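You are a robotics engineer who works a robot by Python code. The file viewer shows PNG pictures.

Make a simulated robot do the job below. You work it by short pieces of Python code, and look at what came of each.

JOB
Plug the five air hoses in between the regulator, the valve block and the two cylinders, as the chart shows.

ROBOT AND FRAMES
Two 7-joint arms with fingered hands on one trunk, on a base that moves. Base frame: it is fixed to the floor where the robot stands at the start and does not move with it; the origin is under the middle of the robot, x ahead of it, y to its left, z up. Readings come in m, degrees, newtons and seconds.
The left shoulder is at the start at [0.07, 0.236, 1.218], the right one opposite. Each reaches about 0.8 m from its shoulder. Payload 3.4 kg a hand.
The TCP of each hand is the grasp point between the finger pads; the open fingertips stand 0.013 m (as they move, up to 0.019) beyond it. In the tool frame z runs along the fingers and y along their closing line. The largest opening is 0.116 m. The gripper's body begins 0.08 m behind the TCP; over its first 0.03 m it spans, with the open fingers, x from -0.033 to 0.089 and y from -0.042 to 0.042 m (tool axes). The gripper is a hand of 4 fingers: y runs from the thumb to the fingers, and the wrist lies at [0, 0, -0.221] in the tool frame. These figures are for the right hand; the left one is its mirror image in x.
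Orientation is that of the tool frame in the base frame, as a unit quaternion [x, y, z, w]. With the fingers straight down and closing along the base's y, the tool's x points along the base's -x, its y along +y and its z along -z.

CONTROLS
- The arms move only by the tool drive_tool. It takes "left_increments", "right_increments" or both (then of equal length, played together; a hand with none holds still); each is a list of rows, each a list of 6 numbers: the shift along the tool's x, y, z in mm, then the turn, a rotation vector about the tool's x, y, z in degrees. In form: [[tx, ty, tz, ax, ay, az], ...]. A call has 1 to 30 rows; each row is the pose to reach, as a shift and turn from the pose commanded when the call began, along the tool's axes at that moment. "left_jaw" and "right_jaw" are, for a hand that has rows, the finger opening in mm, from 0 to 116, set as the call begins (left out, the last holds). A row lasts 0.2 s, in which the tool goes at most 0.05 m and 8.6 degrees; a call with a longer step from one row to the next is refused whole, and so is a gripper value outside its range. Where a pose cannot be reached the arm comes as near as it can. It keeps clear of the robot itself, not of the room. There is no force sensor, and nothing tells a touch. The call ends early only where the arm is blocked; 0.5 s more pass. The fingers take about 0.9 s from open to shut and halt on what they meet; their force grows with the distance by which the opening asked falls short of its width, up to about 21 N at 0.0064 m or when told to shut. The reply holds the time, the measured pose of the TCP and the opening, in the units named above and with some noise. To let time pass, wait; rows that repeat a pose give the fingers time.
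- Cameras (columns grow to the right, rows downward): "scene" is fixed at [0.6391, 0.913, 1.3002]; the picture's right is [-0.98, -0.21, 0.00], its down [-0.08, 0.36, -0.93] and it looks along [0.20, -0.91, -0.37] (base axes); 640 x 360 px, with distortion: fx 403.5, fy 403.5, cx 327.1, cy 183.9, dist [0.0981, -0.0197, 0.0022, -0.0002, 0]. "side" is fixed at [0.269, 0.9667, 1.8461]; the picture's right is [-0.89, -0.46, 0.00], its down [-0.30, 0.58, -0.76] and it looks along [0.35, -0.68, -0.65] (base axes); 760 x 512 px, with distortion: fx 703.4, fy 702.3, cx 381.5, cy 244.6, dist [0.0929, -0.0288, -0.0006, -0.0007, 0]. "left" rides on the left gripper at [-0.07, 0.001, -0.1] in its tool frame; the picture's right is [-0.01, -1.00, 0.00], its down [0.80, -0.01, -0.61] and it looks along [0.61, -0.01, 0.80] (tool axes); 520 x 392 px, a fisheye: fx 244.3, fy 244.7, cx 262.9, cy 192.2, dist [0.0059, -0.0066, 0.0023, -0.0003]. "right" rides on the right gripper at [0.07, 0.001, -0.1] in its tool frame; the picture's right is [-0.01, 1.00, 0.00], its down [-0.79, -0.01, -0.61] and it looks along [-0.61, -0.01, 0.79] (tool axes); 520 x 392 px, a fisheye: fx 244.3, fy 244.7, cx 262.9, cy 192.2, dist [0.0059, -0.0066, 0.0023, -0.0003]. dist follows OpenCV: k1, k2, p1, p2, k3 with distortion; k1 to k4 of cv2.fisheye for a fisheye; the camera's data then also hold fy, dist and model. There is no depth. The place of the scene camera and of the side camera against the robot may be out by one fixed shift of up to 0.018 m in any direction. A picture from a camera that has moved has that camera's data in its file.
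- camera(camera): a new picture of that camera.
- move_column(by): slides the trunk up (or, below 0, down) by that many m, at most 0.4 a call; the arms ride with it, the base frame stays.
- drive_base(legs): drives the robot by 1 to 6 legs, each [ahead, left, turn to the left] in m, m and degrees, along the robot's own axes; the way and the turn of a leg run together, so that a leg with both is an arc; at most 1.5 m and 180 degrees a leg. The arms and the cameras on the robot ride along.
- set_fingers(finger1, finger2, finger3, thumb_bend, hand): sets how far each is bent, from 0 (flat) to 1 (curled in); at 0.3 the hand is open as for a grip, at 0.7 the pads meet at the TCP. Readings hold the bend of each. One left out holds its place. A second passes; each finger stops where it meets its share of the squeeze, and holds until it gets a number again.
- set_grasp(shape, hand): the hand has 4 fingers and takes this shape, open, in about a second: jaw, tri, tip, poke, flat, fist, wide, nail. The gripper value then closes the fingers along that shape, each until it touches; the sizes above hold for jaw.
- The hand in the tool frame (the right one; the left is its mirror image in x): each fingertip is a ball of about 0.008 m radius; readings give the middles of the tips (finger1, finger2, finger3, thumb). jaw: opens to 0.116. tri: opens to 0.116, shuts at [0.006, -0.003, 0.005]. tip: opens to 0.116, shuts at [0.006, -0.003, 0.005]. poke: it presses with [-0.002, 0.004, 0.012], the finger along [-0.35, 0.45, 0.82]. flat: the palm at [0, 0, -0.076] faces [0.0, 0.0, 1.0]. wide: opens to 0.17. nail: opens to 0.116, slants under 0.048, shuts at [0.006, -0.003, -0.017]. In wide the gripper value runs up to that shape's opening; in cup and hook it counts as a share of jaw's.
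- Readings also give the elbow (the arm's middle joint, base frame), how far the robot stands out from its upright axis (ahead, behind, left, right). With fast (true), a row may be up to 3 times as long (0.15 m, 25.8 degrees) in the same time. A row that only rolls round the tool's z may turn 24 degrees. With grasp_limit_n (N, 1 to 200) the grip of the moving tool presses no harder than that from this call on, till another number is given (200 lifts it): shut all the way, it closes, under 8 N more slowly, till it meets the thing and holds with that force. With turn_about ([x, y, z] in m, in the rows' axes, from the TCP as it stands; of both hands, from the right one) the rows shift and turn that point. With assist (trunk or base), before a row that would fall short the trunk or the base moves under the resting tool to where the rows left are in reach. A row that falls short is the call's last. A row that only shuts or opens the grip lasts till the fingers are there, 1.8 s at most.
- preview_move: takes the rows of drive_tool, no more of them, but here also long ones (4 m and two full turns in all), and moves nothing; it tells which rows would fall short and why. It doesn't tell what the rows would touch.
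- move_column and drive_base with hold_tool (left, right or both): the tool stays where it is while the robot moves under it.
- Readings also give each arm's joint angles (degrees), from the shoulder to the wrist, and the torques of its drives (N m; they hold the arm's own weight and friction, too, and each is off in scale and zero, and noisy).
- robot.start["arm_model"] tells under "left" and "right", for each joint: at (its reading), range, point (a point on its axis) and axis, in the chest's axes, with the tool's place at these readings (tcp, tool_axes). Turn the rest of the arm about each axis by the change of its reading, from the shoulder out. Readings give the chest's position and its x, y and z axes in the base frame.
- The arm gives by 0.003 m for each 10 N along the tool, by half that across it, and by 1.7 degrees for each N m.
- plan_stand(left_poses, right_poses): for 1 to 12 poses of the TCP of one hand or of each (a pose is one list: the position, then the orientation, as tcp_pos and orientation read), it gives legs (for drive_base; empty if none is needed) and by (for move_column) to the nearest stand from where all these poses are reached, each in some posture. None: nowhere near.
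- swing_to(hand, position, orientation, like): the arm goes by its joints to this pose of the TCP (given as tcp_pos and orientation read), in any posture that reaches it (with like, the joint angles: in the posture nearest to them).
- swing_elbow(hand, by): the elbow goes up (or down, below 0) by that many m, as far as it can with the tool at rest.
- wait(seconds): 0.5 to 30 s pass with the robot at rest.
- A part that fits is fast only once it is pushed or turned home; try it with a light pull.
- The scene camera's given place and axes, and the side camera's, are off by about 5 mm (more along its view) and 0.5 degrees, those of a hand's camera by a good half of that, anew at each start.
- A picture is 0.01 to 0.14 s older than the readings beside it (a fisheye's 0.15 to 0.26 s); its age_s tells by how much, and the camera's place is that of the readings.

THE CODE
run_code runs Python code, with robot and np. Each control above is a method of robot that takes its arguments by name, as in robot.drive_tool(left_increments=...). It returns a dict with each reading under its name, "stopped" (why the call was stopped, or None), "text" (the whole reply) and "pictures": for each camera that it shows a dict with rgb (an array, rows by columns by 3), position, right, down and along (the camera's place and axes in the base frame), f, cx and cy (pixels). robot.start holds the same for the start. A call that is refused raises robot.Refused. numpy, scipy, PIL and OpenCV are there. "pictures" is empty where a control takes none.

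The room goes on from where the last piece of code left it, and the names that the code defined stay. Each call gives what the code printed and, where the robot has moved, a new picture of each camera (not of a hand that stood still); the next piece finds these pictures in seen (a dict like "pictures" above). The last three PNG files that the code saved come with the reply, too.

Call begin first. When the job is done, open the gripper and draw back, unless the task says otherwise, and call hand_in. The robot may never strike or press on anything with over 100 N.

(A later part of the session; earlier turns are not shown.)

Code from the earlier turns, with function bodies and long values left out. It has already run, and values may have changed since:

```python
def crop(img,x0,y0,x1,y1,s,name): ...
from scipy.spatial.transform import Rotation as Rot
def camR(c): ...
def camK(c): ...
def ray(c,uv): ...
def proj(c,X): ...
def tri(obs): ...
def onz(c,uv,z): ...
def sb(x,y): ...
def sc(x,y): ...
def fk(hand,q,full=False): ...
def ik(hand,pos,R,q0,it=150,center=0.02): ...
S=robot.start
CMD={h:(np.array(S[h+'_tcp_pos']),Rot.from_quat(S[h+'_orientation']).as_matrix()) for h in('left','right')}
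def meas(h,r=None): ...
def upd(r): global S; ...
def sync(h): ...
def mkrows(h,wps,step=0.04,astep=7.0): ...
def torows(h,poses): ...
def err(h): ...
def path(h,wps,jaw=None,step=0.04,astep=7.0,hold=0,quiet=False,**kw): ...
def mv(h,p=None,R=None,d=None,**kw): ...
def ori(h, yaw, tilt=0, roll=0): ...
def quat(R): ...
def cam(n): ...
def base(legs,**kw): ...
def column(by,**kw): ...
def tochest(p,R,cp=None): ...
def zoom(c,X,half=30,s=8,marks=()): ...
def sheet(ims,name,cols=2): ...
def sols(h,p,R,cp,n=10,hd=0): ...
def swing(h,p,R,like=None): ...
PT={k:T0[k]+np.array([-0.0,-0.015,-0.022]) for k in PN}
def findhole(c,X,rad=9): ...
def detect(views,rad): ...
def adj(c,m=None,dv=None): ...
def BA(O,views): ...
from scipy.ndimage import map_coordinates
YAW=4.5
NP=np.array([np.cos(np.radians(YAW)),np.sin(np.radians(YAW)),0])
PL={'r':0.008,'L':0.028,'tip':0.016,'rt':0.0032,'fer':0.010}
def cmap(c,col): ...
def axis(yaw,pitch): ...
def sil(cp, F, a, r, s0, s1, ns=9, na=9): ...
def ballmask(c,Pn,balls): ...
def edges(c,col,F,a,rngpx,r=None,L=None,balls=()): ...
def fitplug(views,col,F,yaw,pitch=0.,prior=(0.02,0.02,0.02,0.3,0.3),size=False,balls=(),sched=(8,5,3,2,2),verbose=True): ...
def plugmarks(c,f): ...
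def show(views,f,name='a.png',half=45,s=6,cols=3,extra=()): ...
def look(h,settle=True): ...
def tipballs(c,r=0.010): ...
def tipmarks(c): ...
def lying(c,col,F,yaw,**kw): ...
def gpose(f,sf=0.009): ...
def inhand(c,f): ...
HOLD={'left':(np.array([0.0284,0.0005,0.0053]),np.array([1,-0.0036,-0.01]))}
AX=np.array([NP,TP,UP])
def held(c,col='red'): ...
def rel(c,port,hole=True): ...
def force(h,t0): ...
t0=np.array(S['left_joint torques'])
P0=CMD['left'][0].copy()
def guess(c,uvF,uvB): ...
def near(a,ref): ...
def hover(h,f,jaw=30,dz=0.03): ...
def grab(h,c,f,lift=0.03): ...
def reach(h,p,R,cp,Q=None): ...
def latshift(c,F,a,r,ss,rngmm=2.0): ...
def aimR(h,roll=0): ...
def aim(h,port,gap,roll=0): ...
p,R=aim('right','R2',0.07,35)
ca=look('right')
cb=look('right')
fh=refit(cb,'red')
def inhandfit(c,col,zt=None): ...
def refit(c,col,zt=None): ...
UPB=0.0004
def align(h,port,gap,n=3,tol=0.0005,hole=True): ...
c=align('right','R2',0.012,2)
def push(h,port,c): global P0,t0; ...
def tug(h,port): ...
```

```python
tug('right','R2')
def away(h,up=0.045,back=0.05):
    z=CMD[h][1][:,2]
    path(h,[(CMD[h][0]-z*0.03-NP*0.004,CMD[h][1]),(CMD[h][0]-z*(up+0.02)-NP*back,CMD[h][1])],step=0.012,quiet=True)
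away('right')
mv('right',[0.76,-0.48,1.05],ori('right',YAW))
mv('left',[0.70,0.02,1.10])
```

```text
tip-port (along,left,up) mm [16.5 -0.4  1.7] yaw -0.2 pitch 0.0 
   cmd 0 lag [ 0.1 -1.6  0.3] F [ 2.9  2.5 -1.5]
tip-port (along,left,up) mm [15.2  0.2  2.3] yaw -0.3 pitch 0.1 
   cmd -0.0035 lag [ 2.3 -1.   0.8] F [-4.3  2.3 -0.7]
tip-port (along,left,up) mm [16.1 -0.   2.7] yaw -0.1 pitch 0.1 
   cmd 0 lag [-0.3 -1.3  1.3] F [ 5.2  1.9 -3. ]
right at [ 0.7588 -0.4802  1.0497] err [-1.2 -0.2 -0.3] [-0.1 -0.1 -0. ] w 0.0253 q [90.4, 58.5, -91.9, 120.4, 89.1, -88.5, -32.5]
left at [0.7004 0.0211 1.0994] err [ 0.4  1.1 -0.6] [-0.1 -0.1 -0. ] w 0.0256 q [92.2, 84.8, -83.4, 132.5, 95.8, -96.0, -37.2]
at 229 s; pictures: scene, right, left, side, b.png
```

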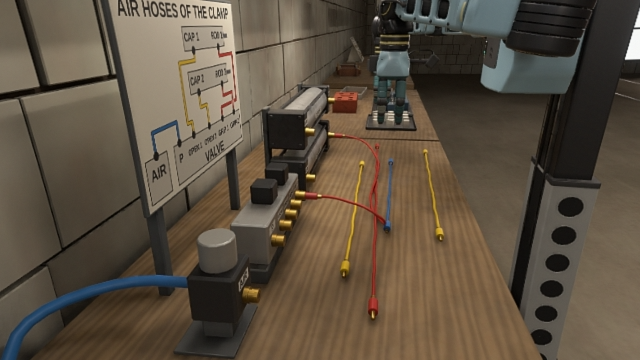

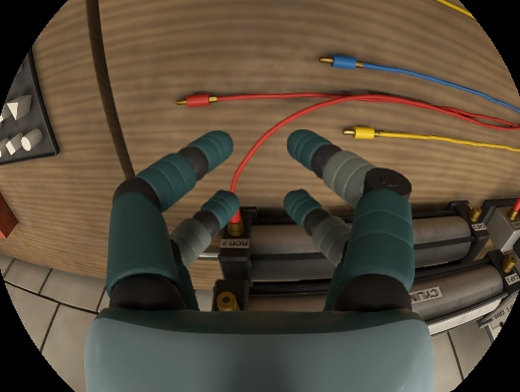

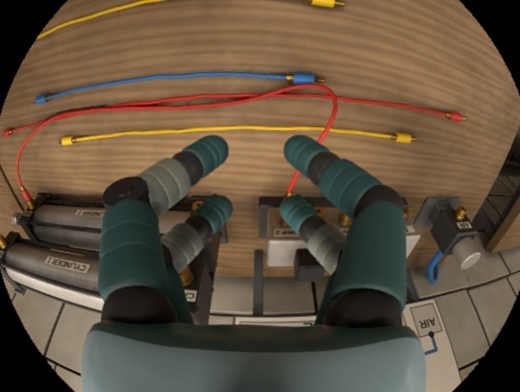

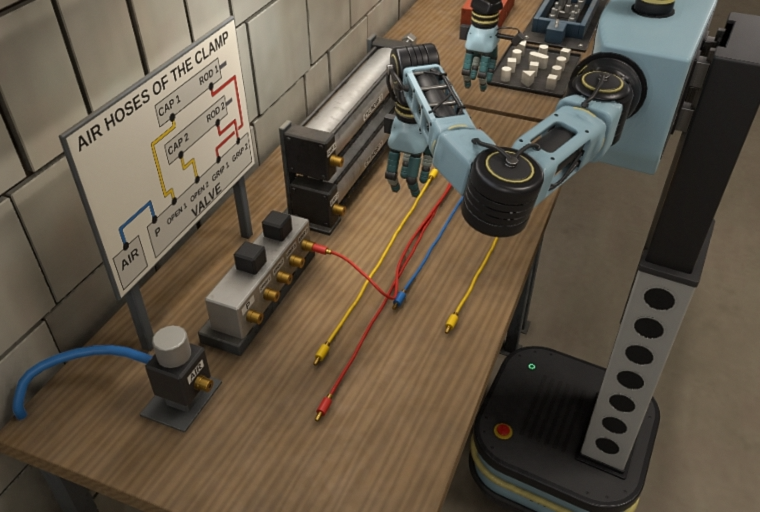

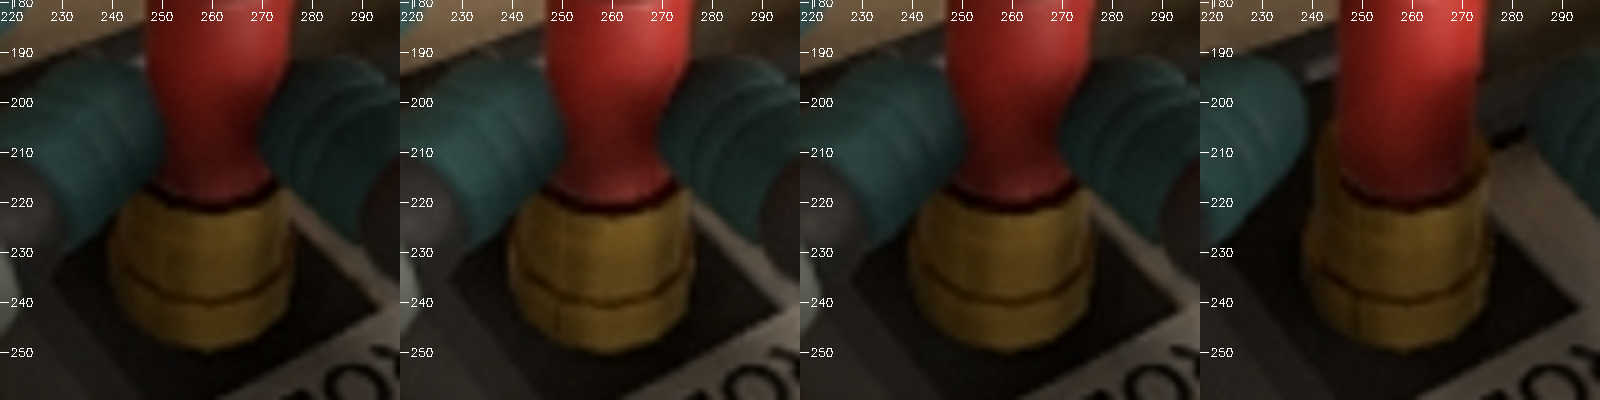

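```python
mv('right',[0.70,-0.52,1.10],quiet=True)
base([[-0.03,0.33,0]])
mv('left',[0.68,0.35,0.98],ori('left',92),jaw=30)
c=look('left');f=lying(c,'red',np.array([0.684,0.375,0.859]),93)
show([c],f,'b.png')
c,f=hover('left',f)
```

```text
base [0.3198, 0.0538, -0.1] [0.3228, 0.05, 1.2802] [0.6698, 0.3521, 1.0993] [0.6726, -0.1892, 1.0961]
left at [0.6795 0.3514 0.9786] err [-0.5  1.4 -1.4] [ 0.1  0.1 -0.1] w 0.0295 q [75.1, 81.2, -90.3, 128.5, 78.7, -79.7, 50.3]
red F [0.6876 0.3781 0.859 ] yaw 95.1 pitch -0.1 r,L  n [31] rms 0.26 sd [0.2 0.2 0.4] [0.7 0.6]
red F [0.6878 0.3789 0.8592] yaw 94.7 pitch -0.4 r,L  n [32] rms 0.33 sd [0.1 0.3 0.3] [0.5 0.6]
red F [0.6874 0.378  0.859 ] yaw 94.9 pitch -0.4 r,L  n [32] rms 0.31 sd [0.1 0.3 0.3] [0.5 0.6]
left to go [ -0.2  -0.1 -30.3] [70.0, 73.6, -99.7, 118.4, 70.4, -67.7, 53.9]
at 239 s; pictures: scene, right, left, side, b.png, a.png
```

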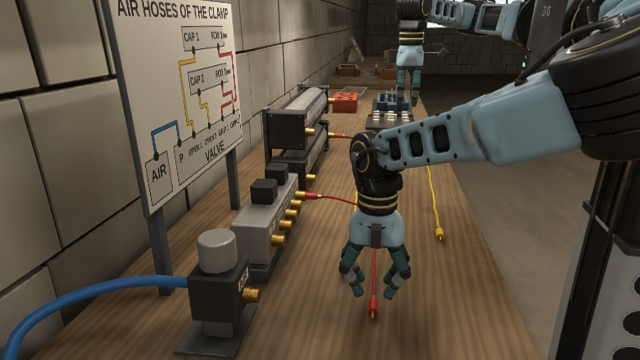

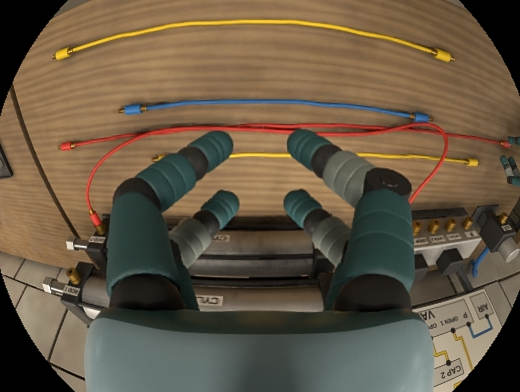

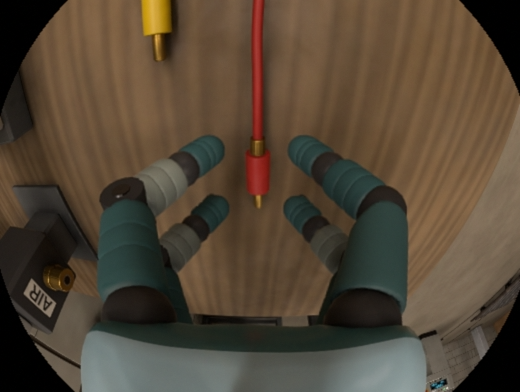

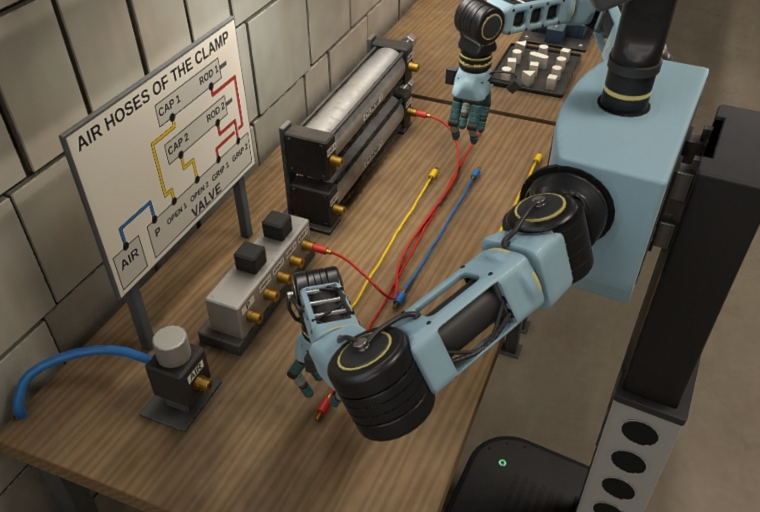

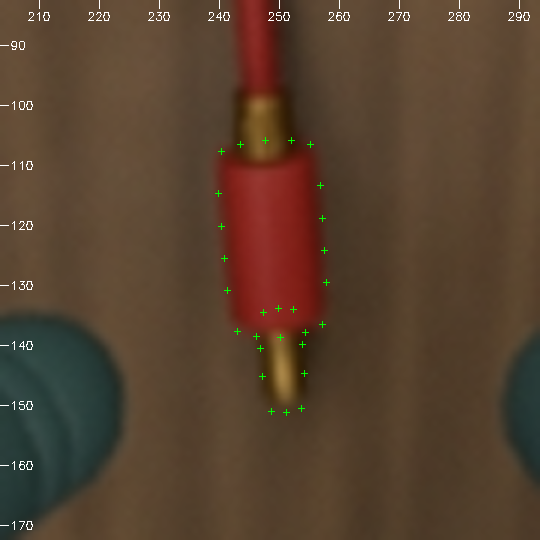

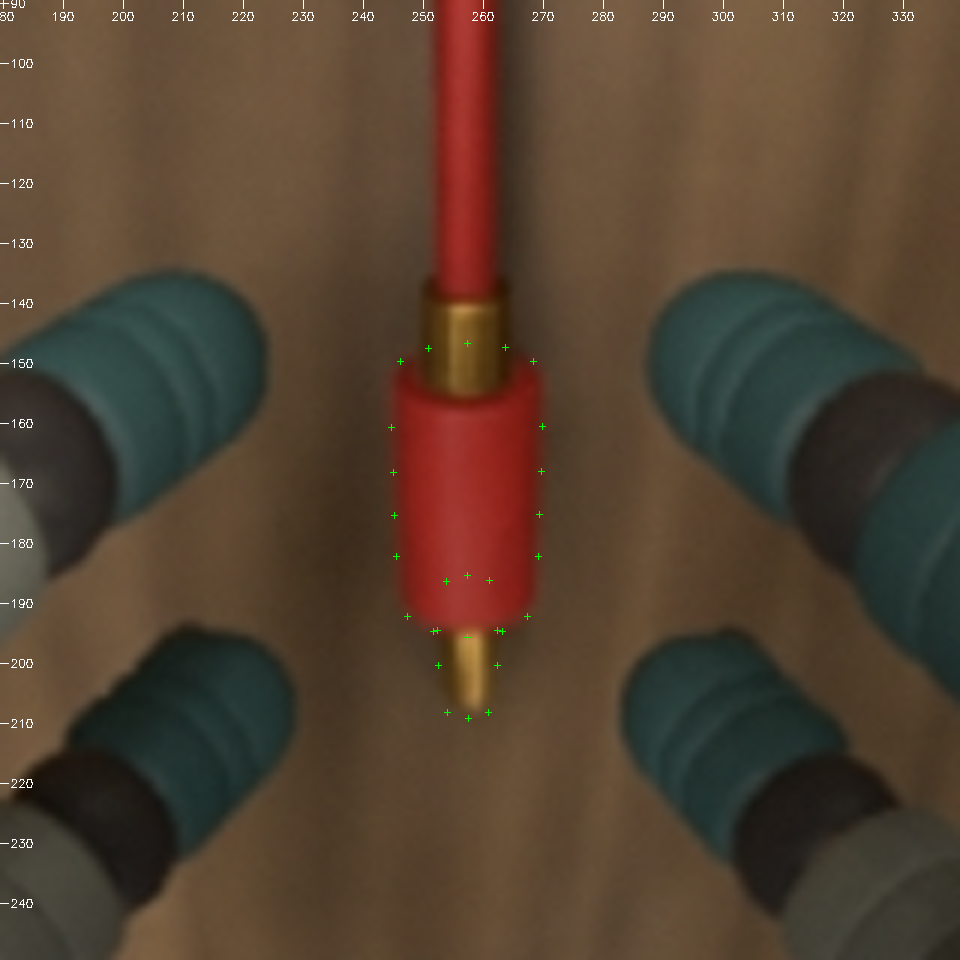

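```python
UPB=0.0009
c=grab('left',c,f);refit(c,'red');ZH=HOLD['left'][0][2]
p,R=aim('left','G1',0.03)
path('left',[([0.70,0.34,0.94],ori('left',65)),([0.74,0.27,0.96],ori('left',20)),(p+[-0.01,0.04,0.025],R),(p,R)],step=0.02,astep=5)
cb=look('left');fh=refit(cb,'red',ZH);rel(cb,'G1')
sheet([zoom(cb,(260,220),60,7,plugmarks(cb,fh)+[PT['G1']])],'b.png',1)
```

```text
red F [0.6868 0.3777 0.8588] yaw 95.1 pitch -0.5 r,L  n [31] rms 0.23 sd [0.1 0.3 0.3] [0.4 0.7]
last [ 0.6  0.2 -3.8]
left at [0.6906 0.3501 0.8919] err [-0.5  0.  -1.8] [-0.2  0.2  0. ] w 0.0015 q [69.1, 73.6, -98.6, 118.4, 70.2, -68.0, 53.9]
[[-0.0195, 0.0086, 0.0063], [0.0188, 0.0112, 0.004], [0.0194, -0.0132, 0.0041], [-0.0194, -0.0091, 0.006]]
red F [ 0.0278  0.0002 -0.0061] yaw 0.4 pitch -0.0 r,L  n [17] rms 0.41 sd [0.1 0.3 0. ] [0.7 0. ]
red F [ 0.0278  0.0002 -0.0061] yaw 0.4 pitch -0.0 r,L  n [17] rms 0.41 sd [0.1 0.3 0. ] [0.7 0. ]
tip shift 0.50 mm (score 1.31) hold (array([0.0278, 0.0001, 0.006 ]), array([ 1.    ,  0.0062, -0.0004]))
left at [0.7983 0.1226 0.9236] err [-2.4 -0.2  0.9] [-0.3 -0.   0.1] w 0.0015 q [76.9, 24.9, -96.9, 87.3, 78.4, -76.9, -20.6]
red F [ 0.0286 -0.     -0.006 ] yaw -0.0 pitch 0.0 r,L  n [16] rms 0.43 sd [0.1 0.3 0. ] [0.8 0. ]
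tip shift -0.35 mm (score 1.99) hold (array([ 0.0286, -0.0002,  0.006 ]), array([ 1.    , -0.0091,  0.0003]))
tip-port (along,left,up) mm [-30.3   0.6   0.8] yaw 1.0 pitch 0.0 hole off [-0.1  0.4 -0.1]
at 254 s; pictures: scene, left, side, a.png, b.png
```

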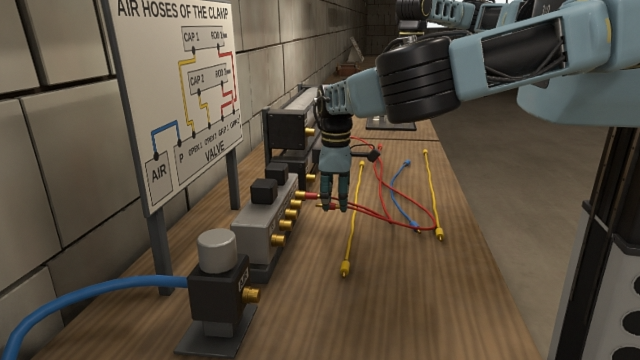

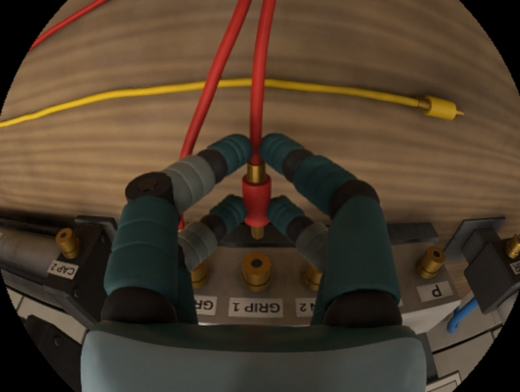

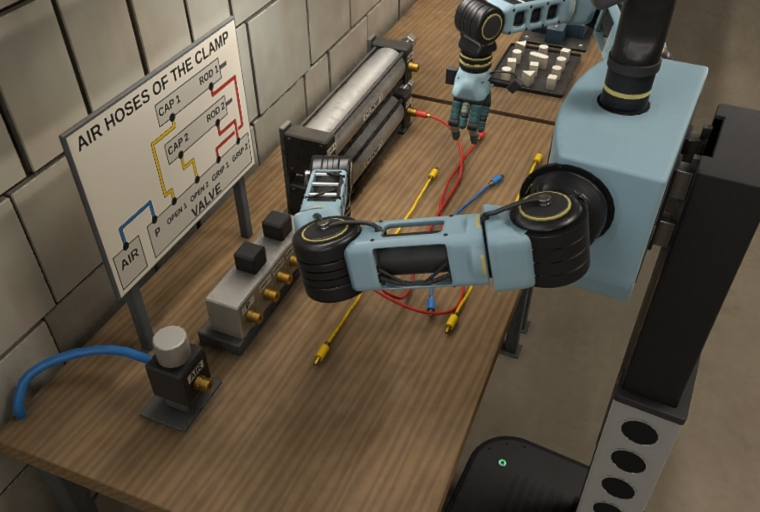

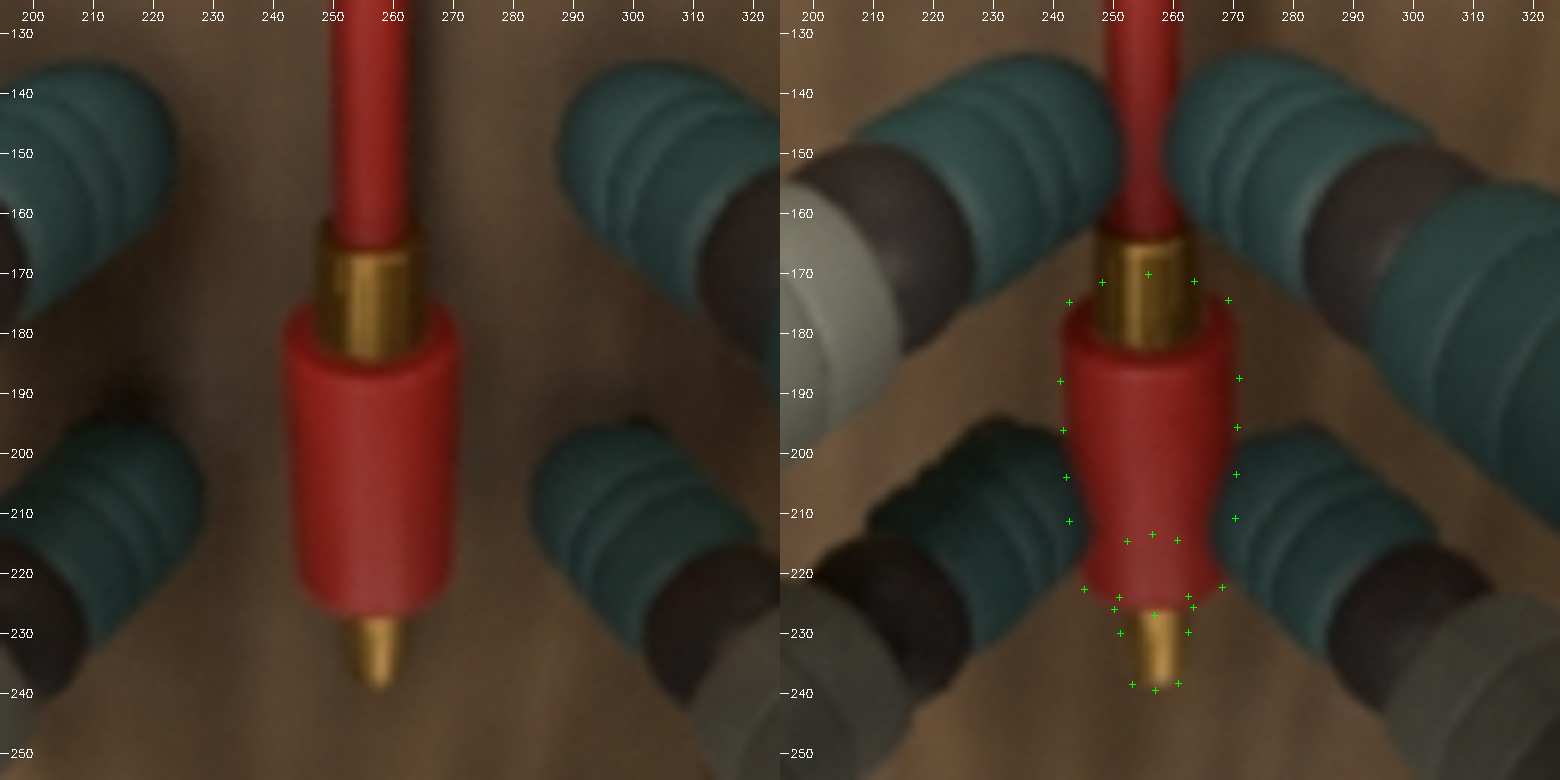

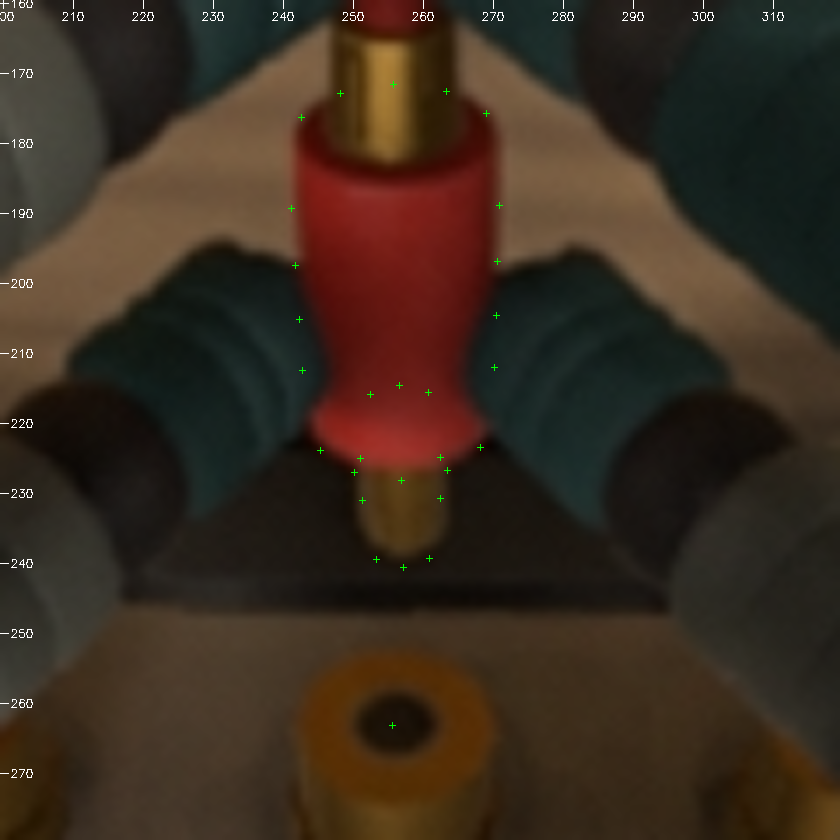

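```python
UPB=0.0006
def push(h,port,c):
    global P0,t0
    gap=-rel(c,port,False)[0];P0=CMD[h][0]+NP*gap;ims=[];ok=False
    mv(h,P0-NP*0.003,step=0.004,quiet=True);t0=np.array(S[h+'_joint torques']);last=0
    for d in(0.003,0.008,0.014,0.018,0.021,0.023,0.025,0.027):
        if mv(h,P0+NP*d,step=0.002,quiet=True) is None:break
        c=look(h);e=rel(c,port,False);Fo=AX@force(h,t0)
        print('   cmd',d,'lag',np.round(AX@(c['tcp'][0]-CMD[h][0])*1000,1),'F',np.round(Fo,1))
        ims.append(zoom(c,(258,220),40,5))
        if d<=0.008 and Fo[0]>9:print('resists at the mouth');break
        if e[0]>0.015 and last>0.015 and Fo[0]>13:ok=True;break
        if Fo[0]>26:break
        last=e[0]
    sheet(ims,'a.png',4);return ok,d,e
mv('left',*aim('left','G1',0.013),step=0.01)
c=align('left','G1',0.012,3)
print(push('left','G1',c))
```

```text
left at [0.8154 0.1244 0.9244] err [-1.4  0.2  1.7] [-0.1  0.2  0.1] w 0.0015 q [76.8, 23.3, -96.3, 82.5, 79.3, -77.0, -24.9]
tip-port (along,left,up) mm [-14.5   0.7   1.4] yaw 0.1 pitch -0.2 hole off [0.3 0.  0.4]
tip-port (along,left,up) mm [-11.2  -0.2  -0.4] yaw 0.1 pitch -0.2 hole off [-0.2  0.5 -0.3]
tip-port (along,left,up) mm [-11.3  -0.1  -0.1] yaw 0.1 pitch -0.2 hole off [-0.3  0.5 -0.4]
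tip-port (along,left,up) mm [-11.6  -0.1   0.5] yaw 0.1 pitch -0.2 hole off [-0.2  0.3 -0.3]
tip-port (along,left,up) mm [-11.7   0.1   0.3] yaw 0.1 pitch -0.2 
tip-port (along,left,up) mm [2.5 0.4 1.5] yaw 0.2 pitch -0.2 
   cmd 0.003 lag [-0.7  0.8  1.2] F [-1.   1.3  1. ]
tip-port (along,left,up) mm [6.6 0.  0.4] yaw 0.0 pitch -0.4 
   cmd 0.008 lag [-1.5  0.5  0.2] F [3.2 0.3 1.3]
tip-port (along,left,up) mm [12.4  0.6  0.3] yaw -0.0 pitch -0.4 
   cmd 0.014 lag [-1.8  1.1  0.2] F [5.6 1.3 1.1]
tip-port (along,left,up) mm [13.5  0.1  1.6] yaw 0.0 pitch -0.4 
   cmd 0.018 lag [-4.6  0.6  1.5] F [12.8 -0.4  0.6]
tip-port (along,left,up) mm [14.6  0.3 -0.2] yaw 0.1 pitch -0.5 
   cmd 0.021 lag [-6.5  0.7 -0.2] F [17.2 -0.9  0.7]
tip-port (along,left,up) mm [17.8 -0.6 -0.2] yaw 0.1 pitch -0.4 
   cmd 0.023 lag [-5.3 -0.2 -0.3] F [13.8 -0.5 -0.6]
tip-port (along,left,up) mm [18.1 -0.6  0. ] yaw 0.1 pitch -0.5 
   cmd 0.025 lag [-7.  -0.2 -0. ] F [16.8 -1.   0.2]
(True, 0.025, array([ 0.0181, -0.0006,  0.    ]))
at 268 s; pictures: scene, left, side, a.png
```

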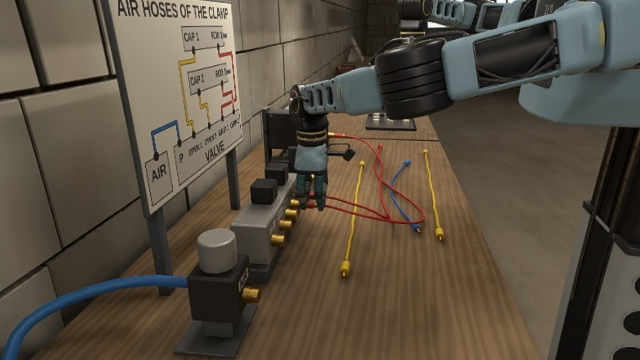

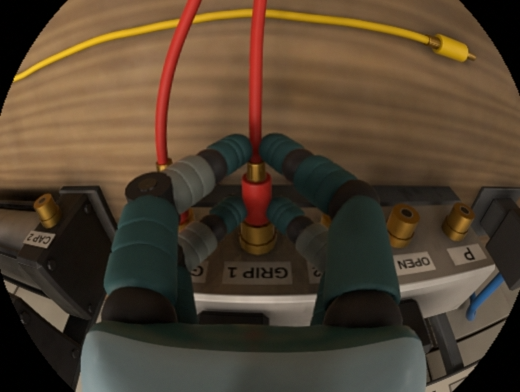

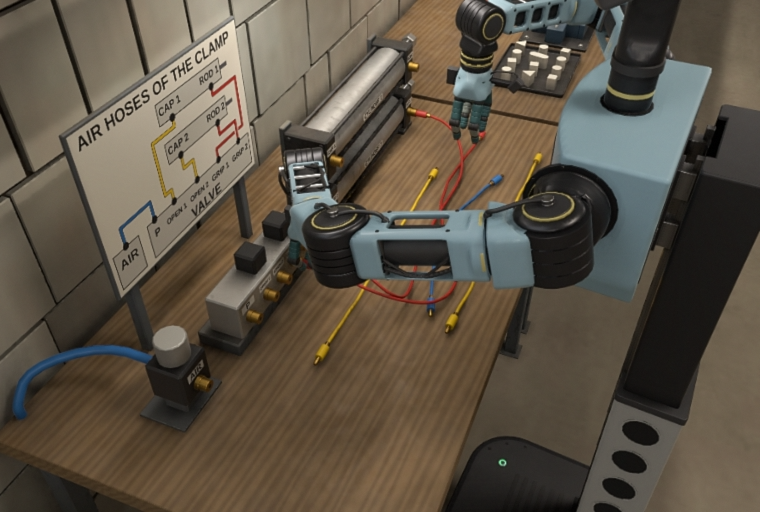

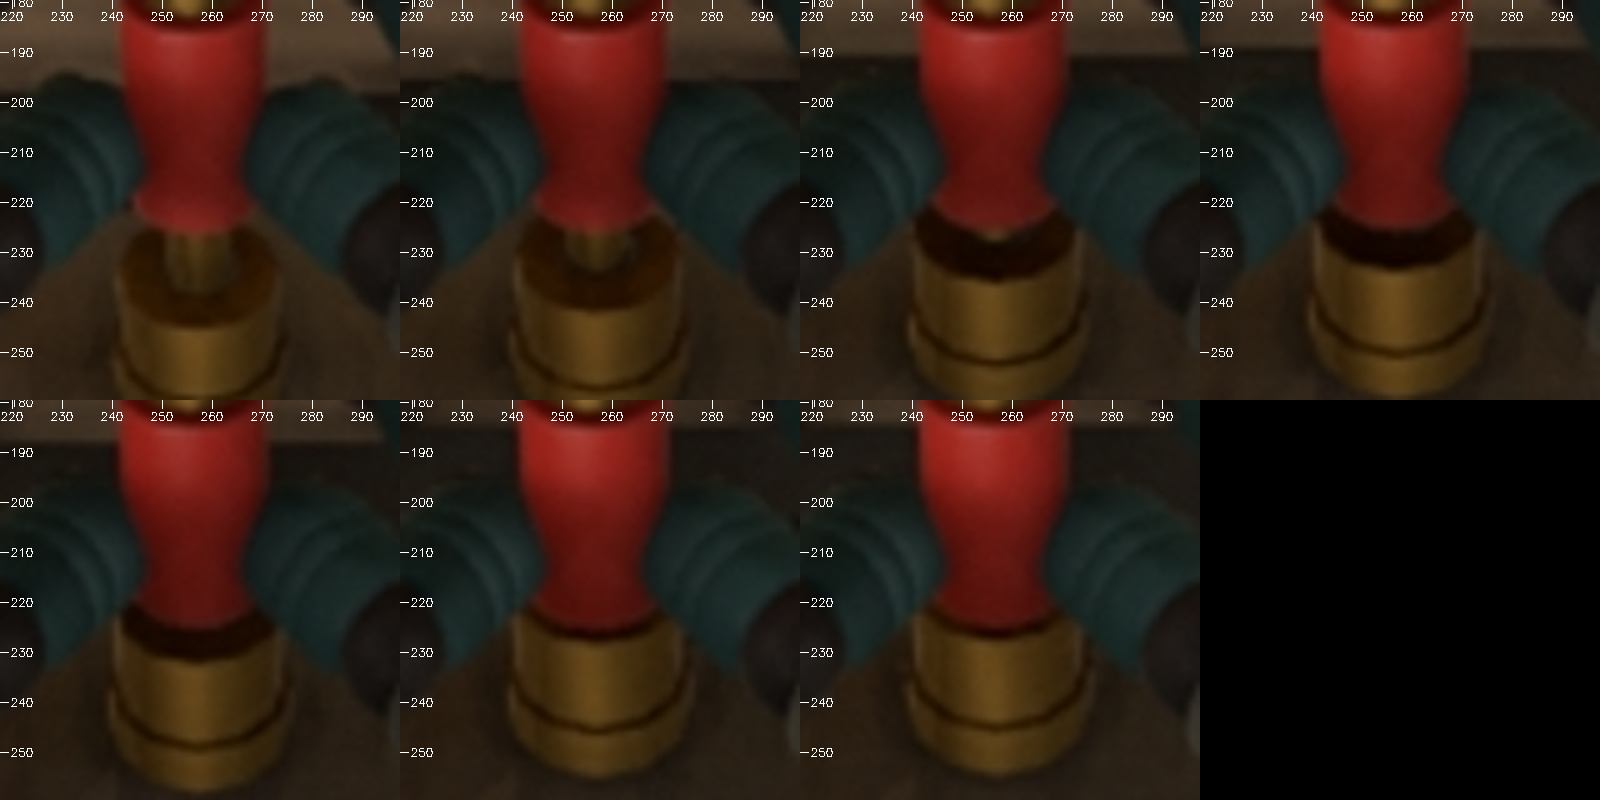

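```python
def tug(h,port):
    ims=[]
    c=look(h);lag=AX@(c['tcp'][0]-CMD[h][0]);N=CMD[h][0]+NP*(lag[0]+0.0002)
    for d in(0,-0.004,-0.0005):
        mv(h,N+NP*d,step=0.002,quiet=True);c=look(h);e=rel(c,port,False)
        print('   cmd',d,'lag',np.round(AX@(c['tcp'][0]-CMD[h][0])*1000,1),'F',np.round(AX@force(h,t0),1));ims.append(zoom(c,(258,220),40,5))
    mv(h,jaw=25,hold=3,quiet=True);c=look(h);ims.append(zoom(c,(258,220),40,5));sheet(ims,'b.png',4)
tug('left','G1');away('left')
mv('left',[0.68,0.34,1.10],ori('left',YAW),quiet=True)
base([[0.03,-0.33,0]])
path('right',[([0.76,-0.52,1.04],ori('right',-80))],jaw=30)
```

```text
tip-port (along,left,up) mm [17.6 -0.3  0.2] yaw 0.2 pitch -0.2 
   cmd 0 lag [-0.7  0.1 -0. ] F [0.7 0.9 2. ]
tip-port (along,left,up) mm [17.6 -0.1  1.2] yaw 0.1 pitch 0.0 
   cmd -0.004 lag [3.2 0.3 0.8] F [-8.9  1.   2.1]
tip-port (along,left,up) mm [18.1 -0.9  0.3] yaw 0.1 pitch -0.2 
   cmd -0.0005 lag [ 0.2 -0.5  0.1] F [-2.5  0.6  1.3]
base [0.3536, -0.2727, 0.2] [0.3523, -0.2734, 1.2815] [0.7078, 0.0162, 1.0999] [0.7003, -0.5152, 1.099]
right at [ 0.7599 -0.5208  1.0394] err [-0.1 -0.8 -0.6] [0.1 0.1 0.2] w 0.0293 q [86.6, 66.2, -90.5, 120.3, 87.1, -87.5, 44.1]
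at 284 s; pictures: scene, right, left, side, b.png
```

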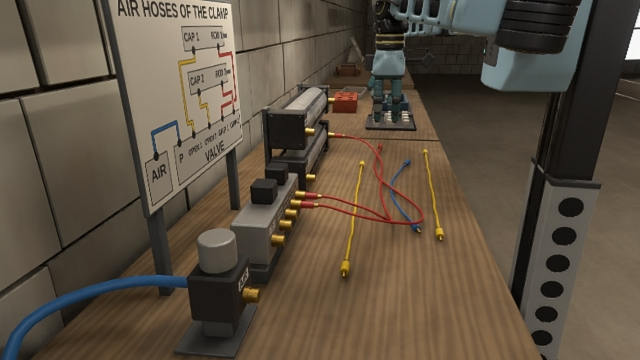

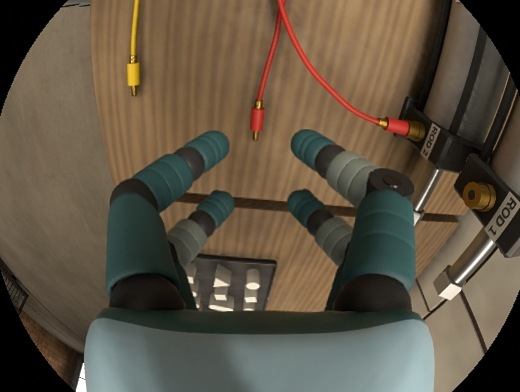

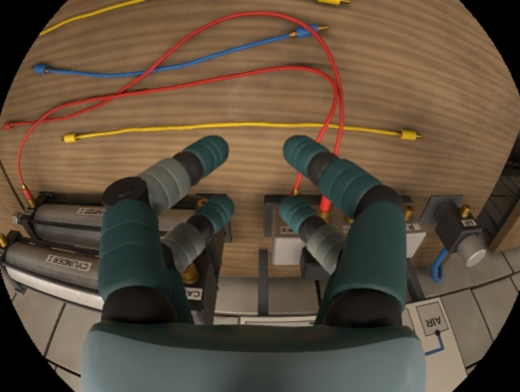

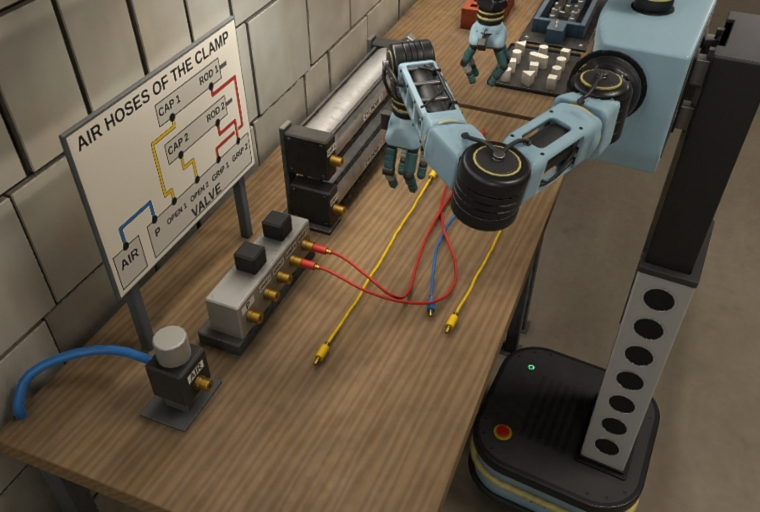

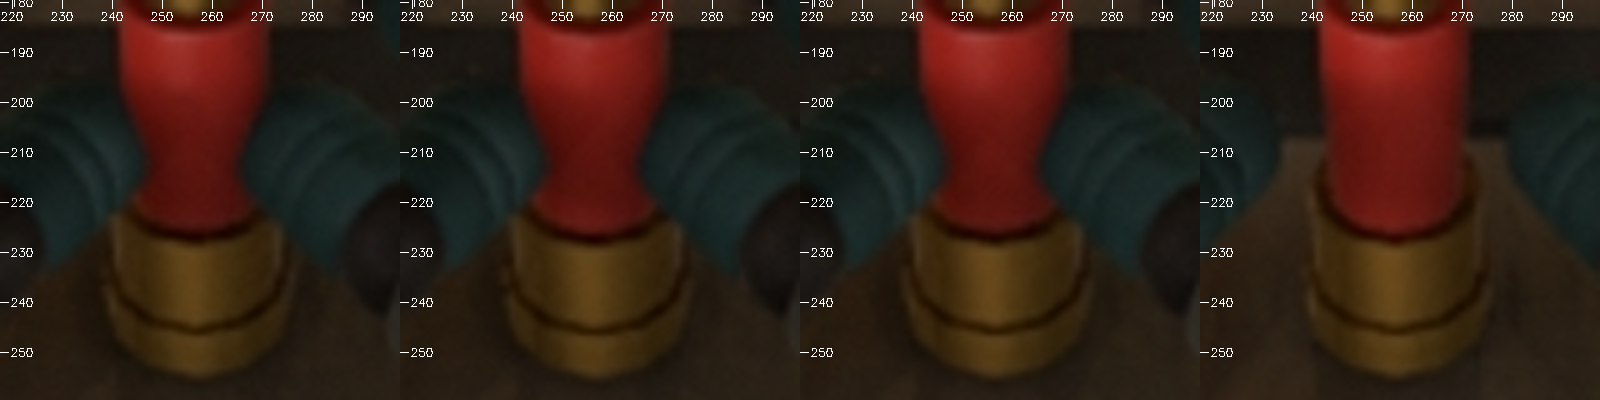

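```python
c=look('right');cR1=[c];print(findhole(c,PT['R1'],6),proj(c,PT['R1']))
F,yw=guess(c,(256,131),(258,109));f=lying(c,'red',F,yw)
c,f=hover('right',f)
```

```text
(array([473.3207, 190.4388]), np.float32(35.828724)) [474.2753 190.6396]
red F [ 0.7616 -0.5693  0.859 ] yaw -84.6 pitch -0.1 r,L  n [31] rms 0.34 sd [0.2 0.3 0.4] [0.9 0.6]
red F [ 0.7615 -0.5685  0.8592] yaw -84.9 pitch -0.4 r,L  n [32] rms 0.37 sd [0.1 0.3 0.4] [0.5 0.6]
red F [ 0.7618 -0.5679  0.8588] yaw -85.0 pitch -0.4 r,L  n [32] rms 0.32 sd [0.1 0.3 0.4] [0.5 0.6]
left to go [ -0.3   1.1 -29.3] [74.6, 63.3, -102.2, 110.8, 73.5, -68.4, 46.0]
at 287 s; pictures: scene, right, side, a.png
```

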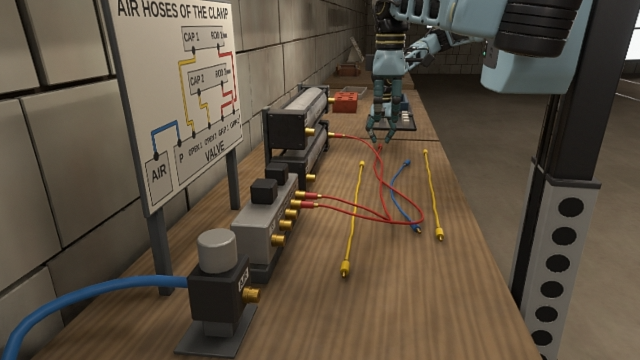

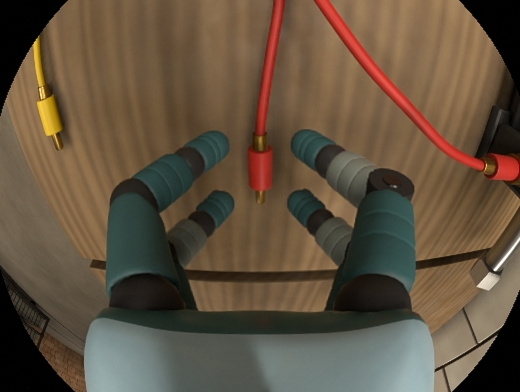

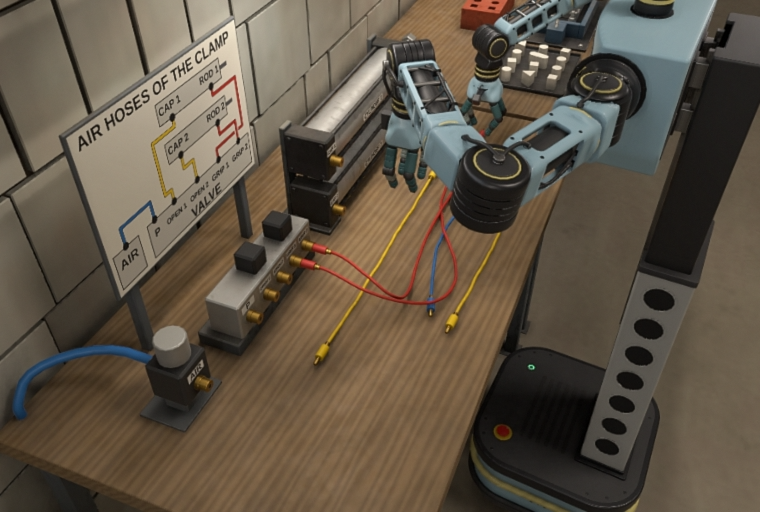

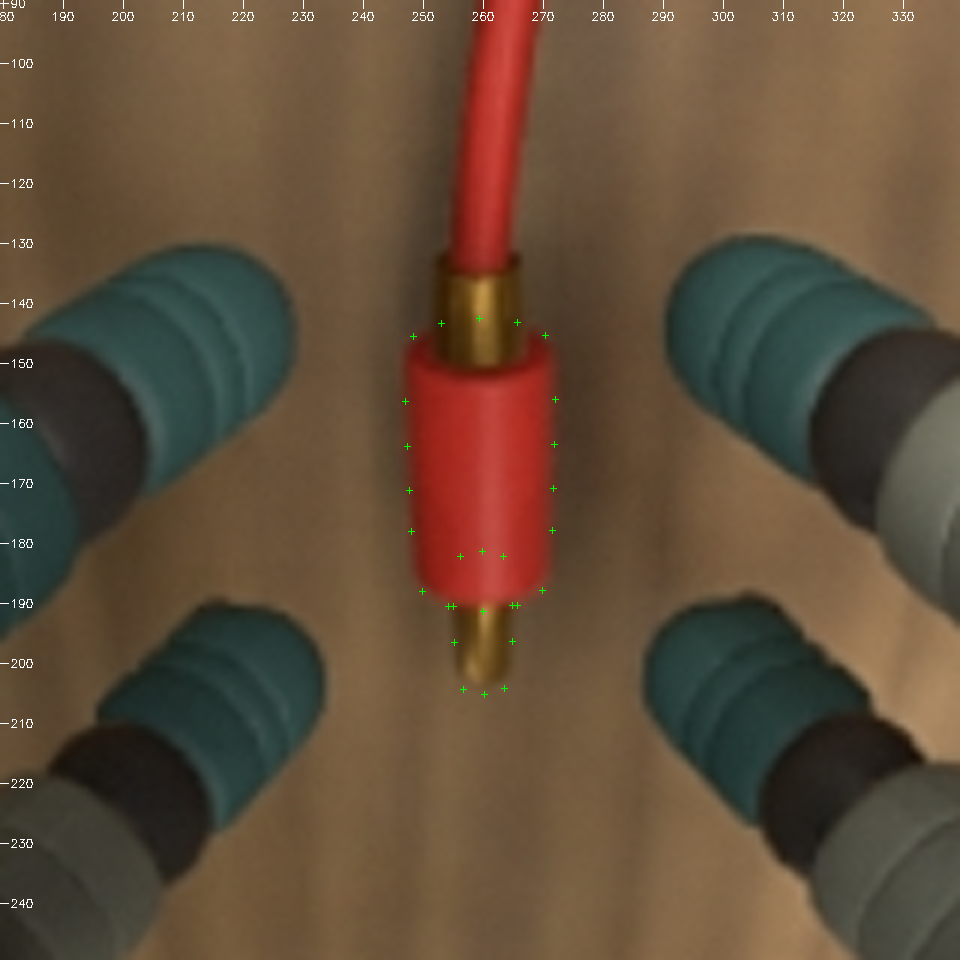

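```python
PT['R1']=np.array([0.9262,-0.5068,1.0308])
c=grab('right',c,f);refit(c,'red');ZH=HOLD['right'][0][2]
p,R=aim('right','R1',0.03)
path('right',[([0.75,-0.53,0.97],ori('right',-60)),([0.78,-0.515,1.03],ori('right',-10)),(p-NP*0.03,R)],step=0.02,astep=5)
ca=look('right');refit(ca,'red',ZH);rel(ca,'R1')
mv('right',p,R,step=0.015)
cb=look('right');fh=refit(cb,'red',ZH);rel(cb,'R1')
sheet([zoom(cb,(260,220),60,7,plugmarks(cb,fh)+[PT['R1']])],'b.png',1)
```

```text
red F [ 0.7624 -0.569   0.8589] yaw -84.8 pitch -0.5 r,L  n [32] rms 0.27 sd [0.1 0.3 0.3] [0.4 0.7]
last [ 0.3 -1.  -4.4]
right at [ 0.7595 -0.5406  0.8939] err [ 0.1 -1.1 -0.1] [0.2 0.  0.3] w 0.0001 q [73.7, 63.2, -101.2, 110.9, 73.1, -68.7, 46.2]
[[0.019, 0.011, 0.0058], [-0.0185, 0.0122, 0.0054], [-0.0186, -0.013, 0.0048], [0.0194, -0.0067, 0.0062]]
red F [ 0.029  -0.0006 -0.0058] yaw -3.8 pitch -0.0 r,L  n [19] rms 0.33 sd [0.1 0.2 0. ] [0.6 0. ]
red F [ 0.029  -0.0006 -0.0058] yaw -3.8 pitch -0.0 r,L  n [19] rms 0.33 sd [0.1 0.2 0. ] [0.6 0. ]
tip shift 0.15 mm (score 1.71) hold (array([-0.029 , -0.0007,  0.0058]), array([-0.9975, -0.0709,  0.0001]))
right at [ 0.822  -0.5173  1.0365] err [ 0.4 -0.9 -0.1] [ 0.5 -0.1  0. ] w 0.0001 q [87.9, 56.8, -91.9, 104.9, 88.0, -86.3, -50.4]
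red F [ 0.0278 -0.0005 -0.0058] yaw -3.0 pitch -0.0 r,L  n [18] rms 0.87 sd [0.2 0.3 0. ] [0.8 0. ]
tip shift 0.05 mm (score 2.63) hold (array([-0.0278, -0.0005,  0.0058]), array([-0.9986, -0.0536,  0.    ]))
tip-port (along,left,up) mm [-61.5  -1.1   0.6] yaw 1.0 pitch 0.1 hole off [-0.5  0.6 -0.8]
right at [ 0.852  -0.5148  1.0381] err [ 0.5 -0.8  1.5] [ 0.5 -0.1  0. ] w 0.0001 q [87.6, 51.9, -91.2, 96.5, 88.3, -86.6, -53.8]
red F [ 0.0274 -0.0006 -0.0058] yaw -3.0 pitch -0.0 r,L  n [17] rms 0.79 sd [0.2 0.3 0. ] [0.9 0. ]
tip shift -0.05 mm (score 2.75) hold (array([-0.0274, -0.0006,  0.0058]), array([-0.9987, -0.0515, -0.    ]))
tip-port (along,left,up) mm [-30.9  -1.3   0.9] yaw 1.1 pitch 0.3 hole off [-0.   0.8 -0. ]
at 303 s; pictures: scene, right, side, a.png, b.png
```

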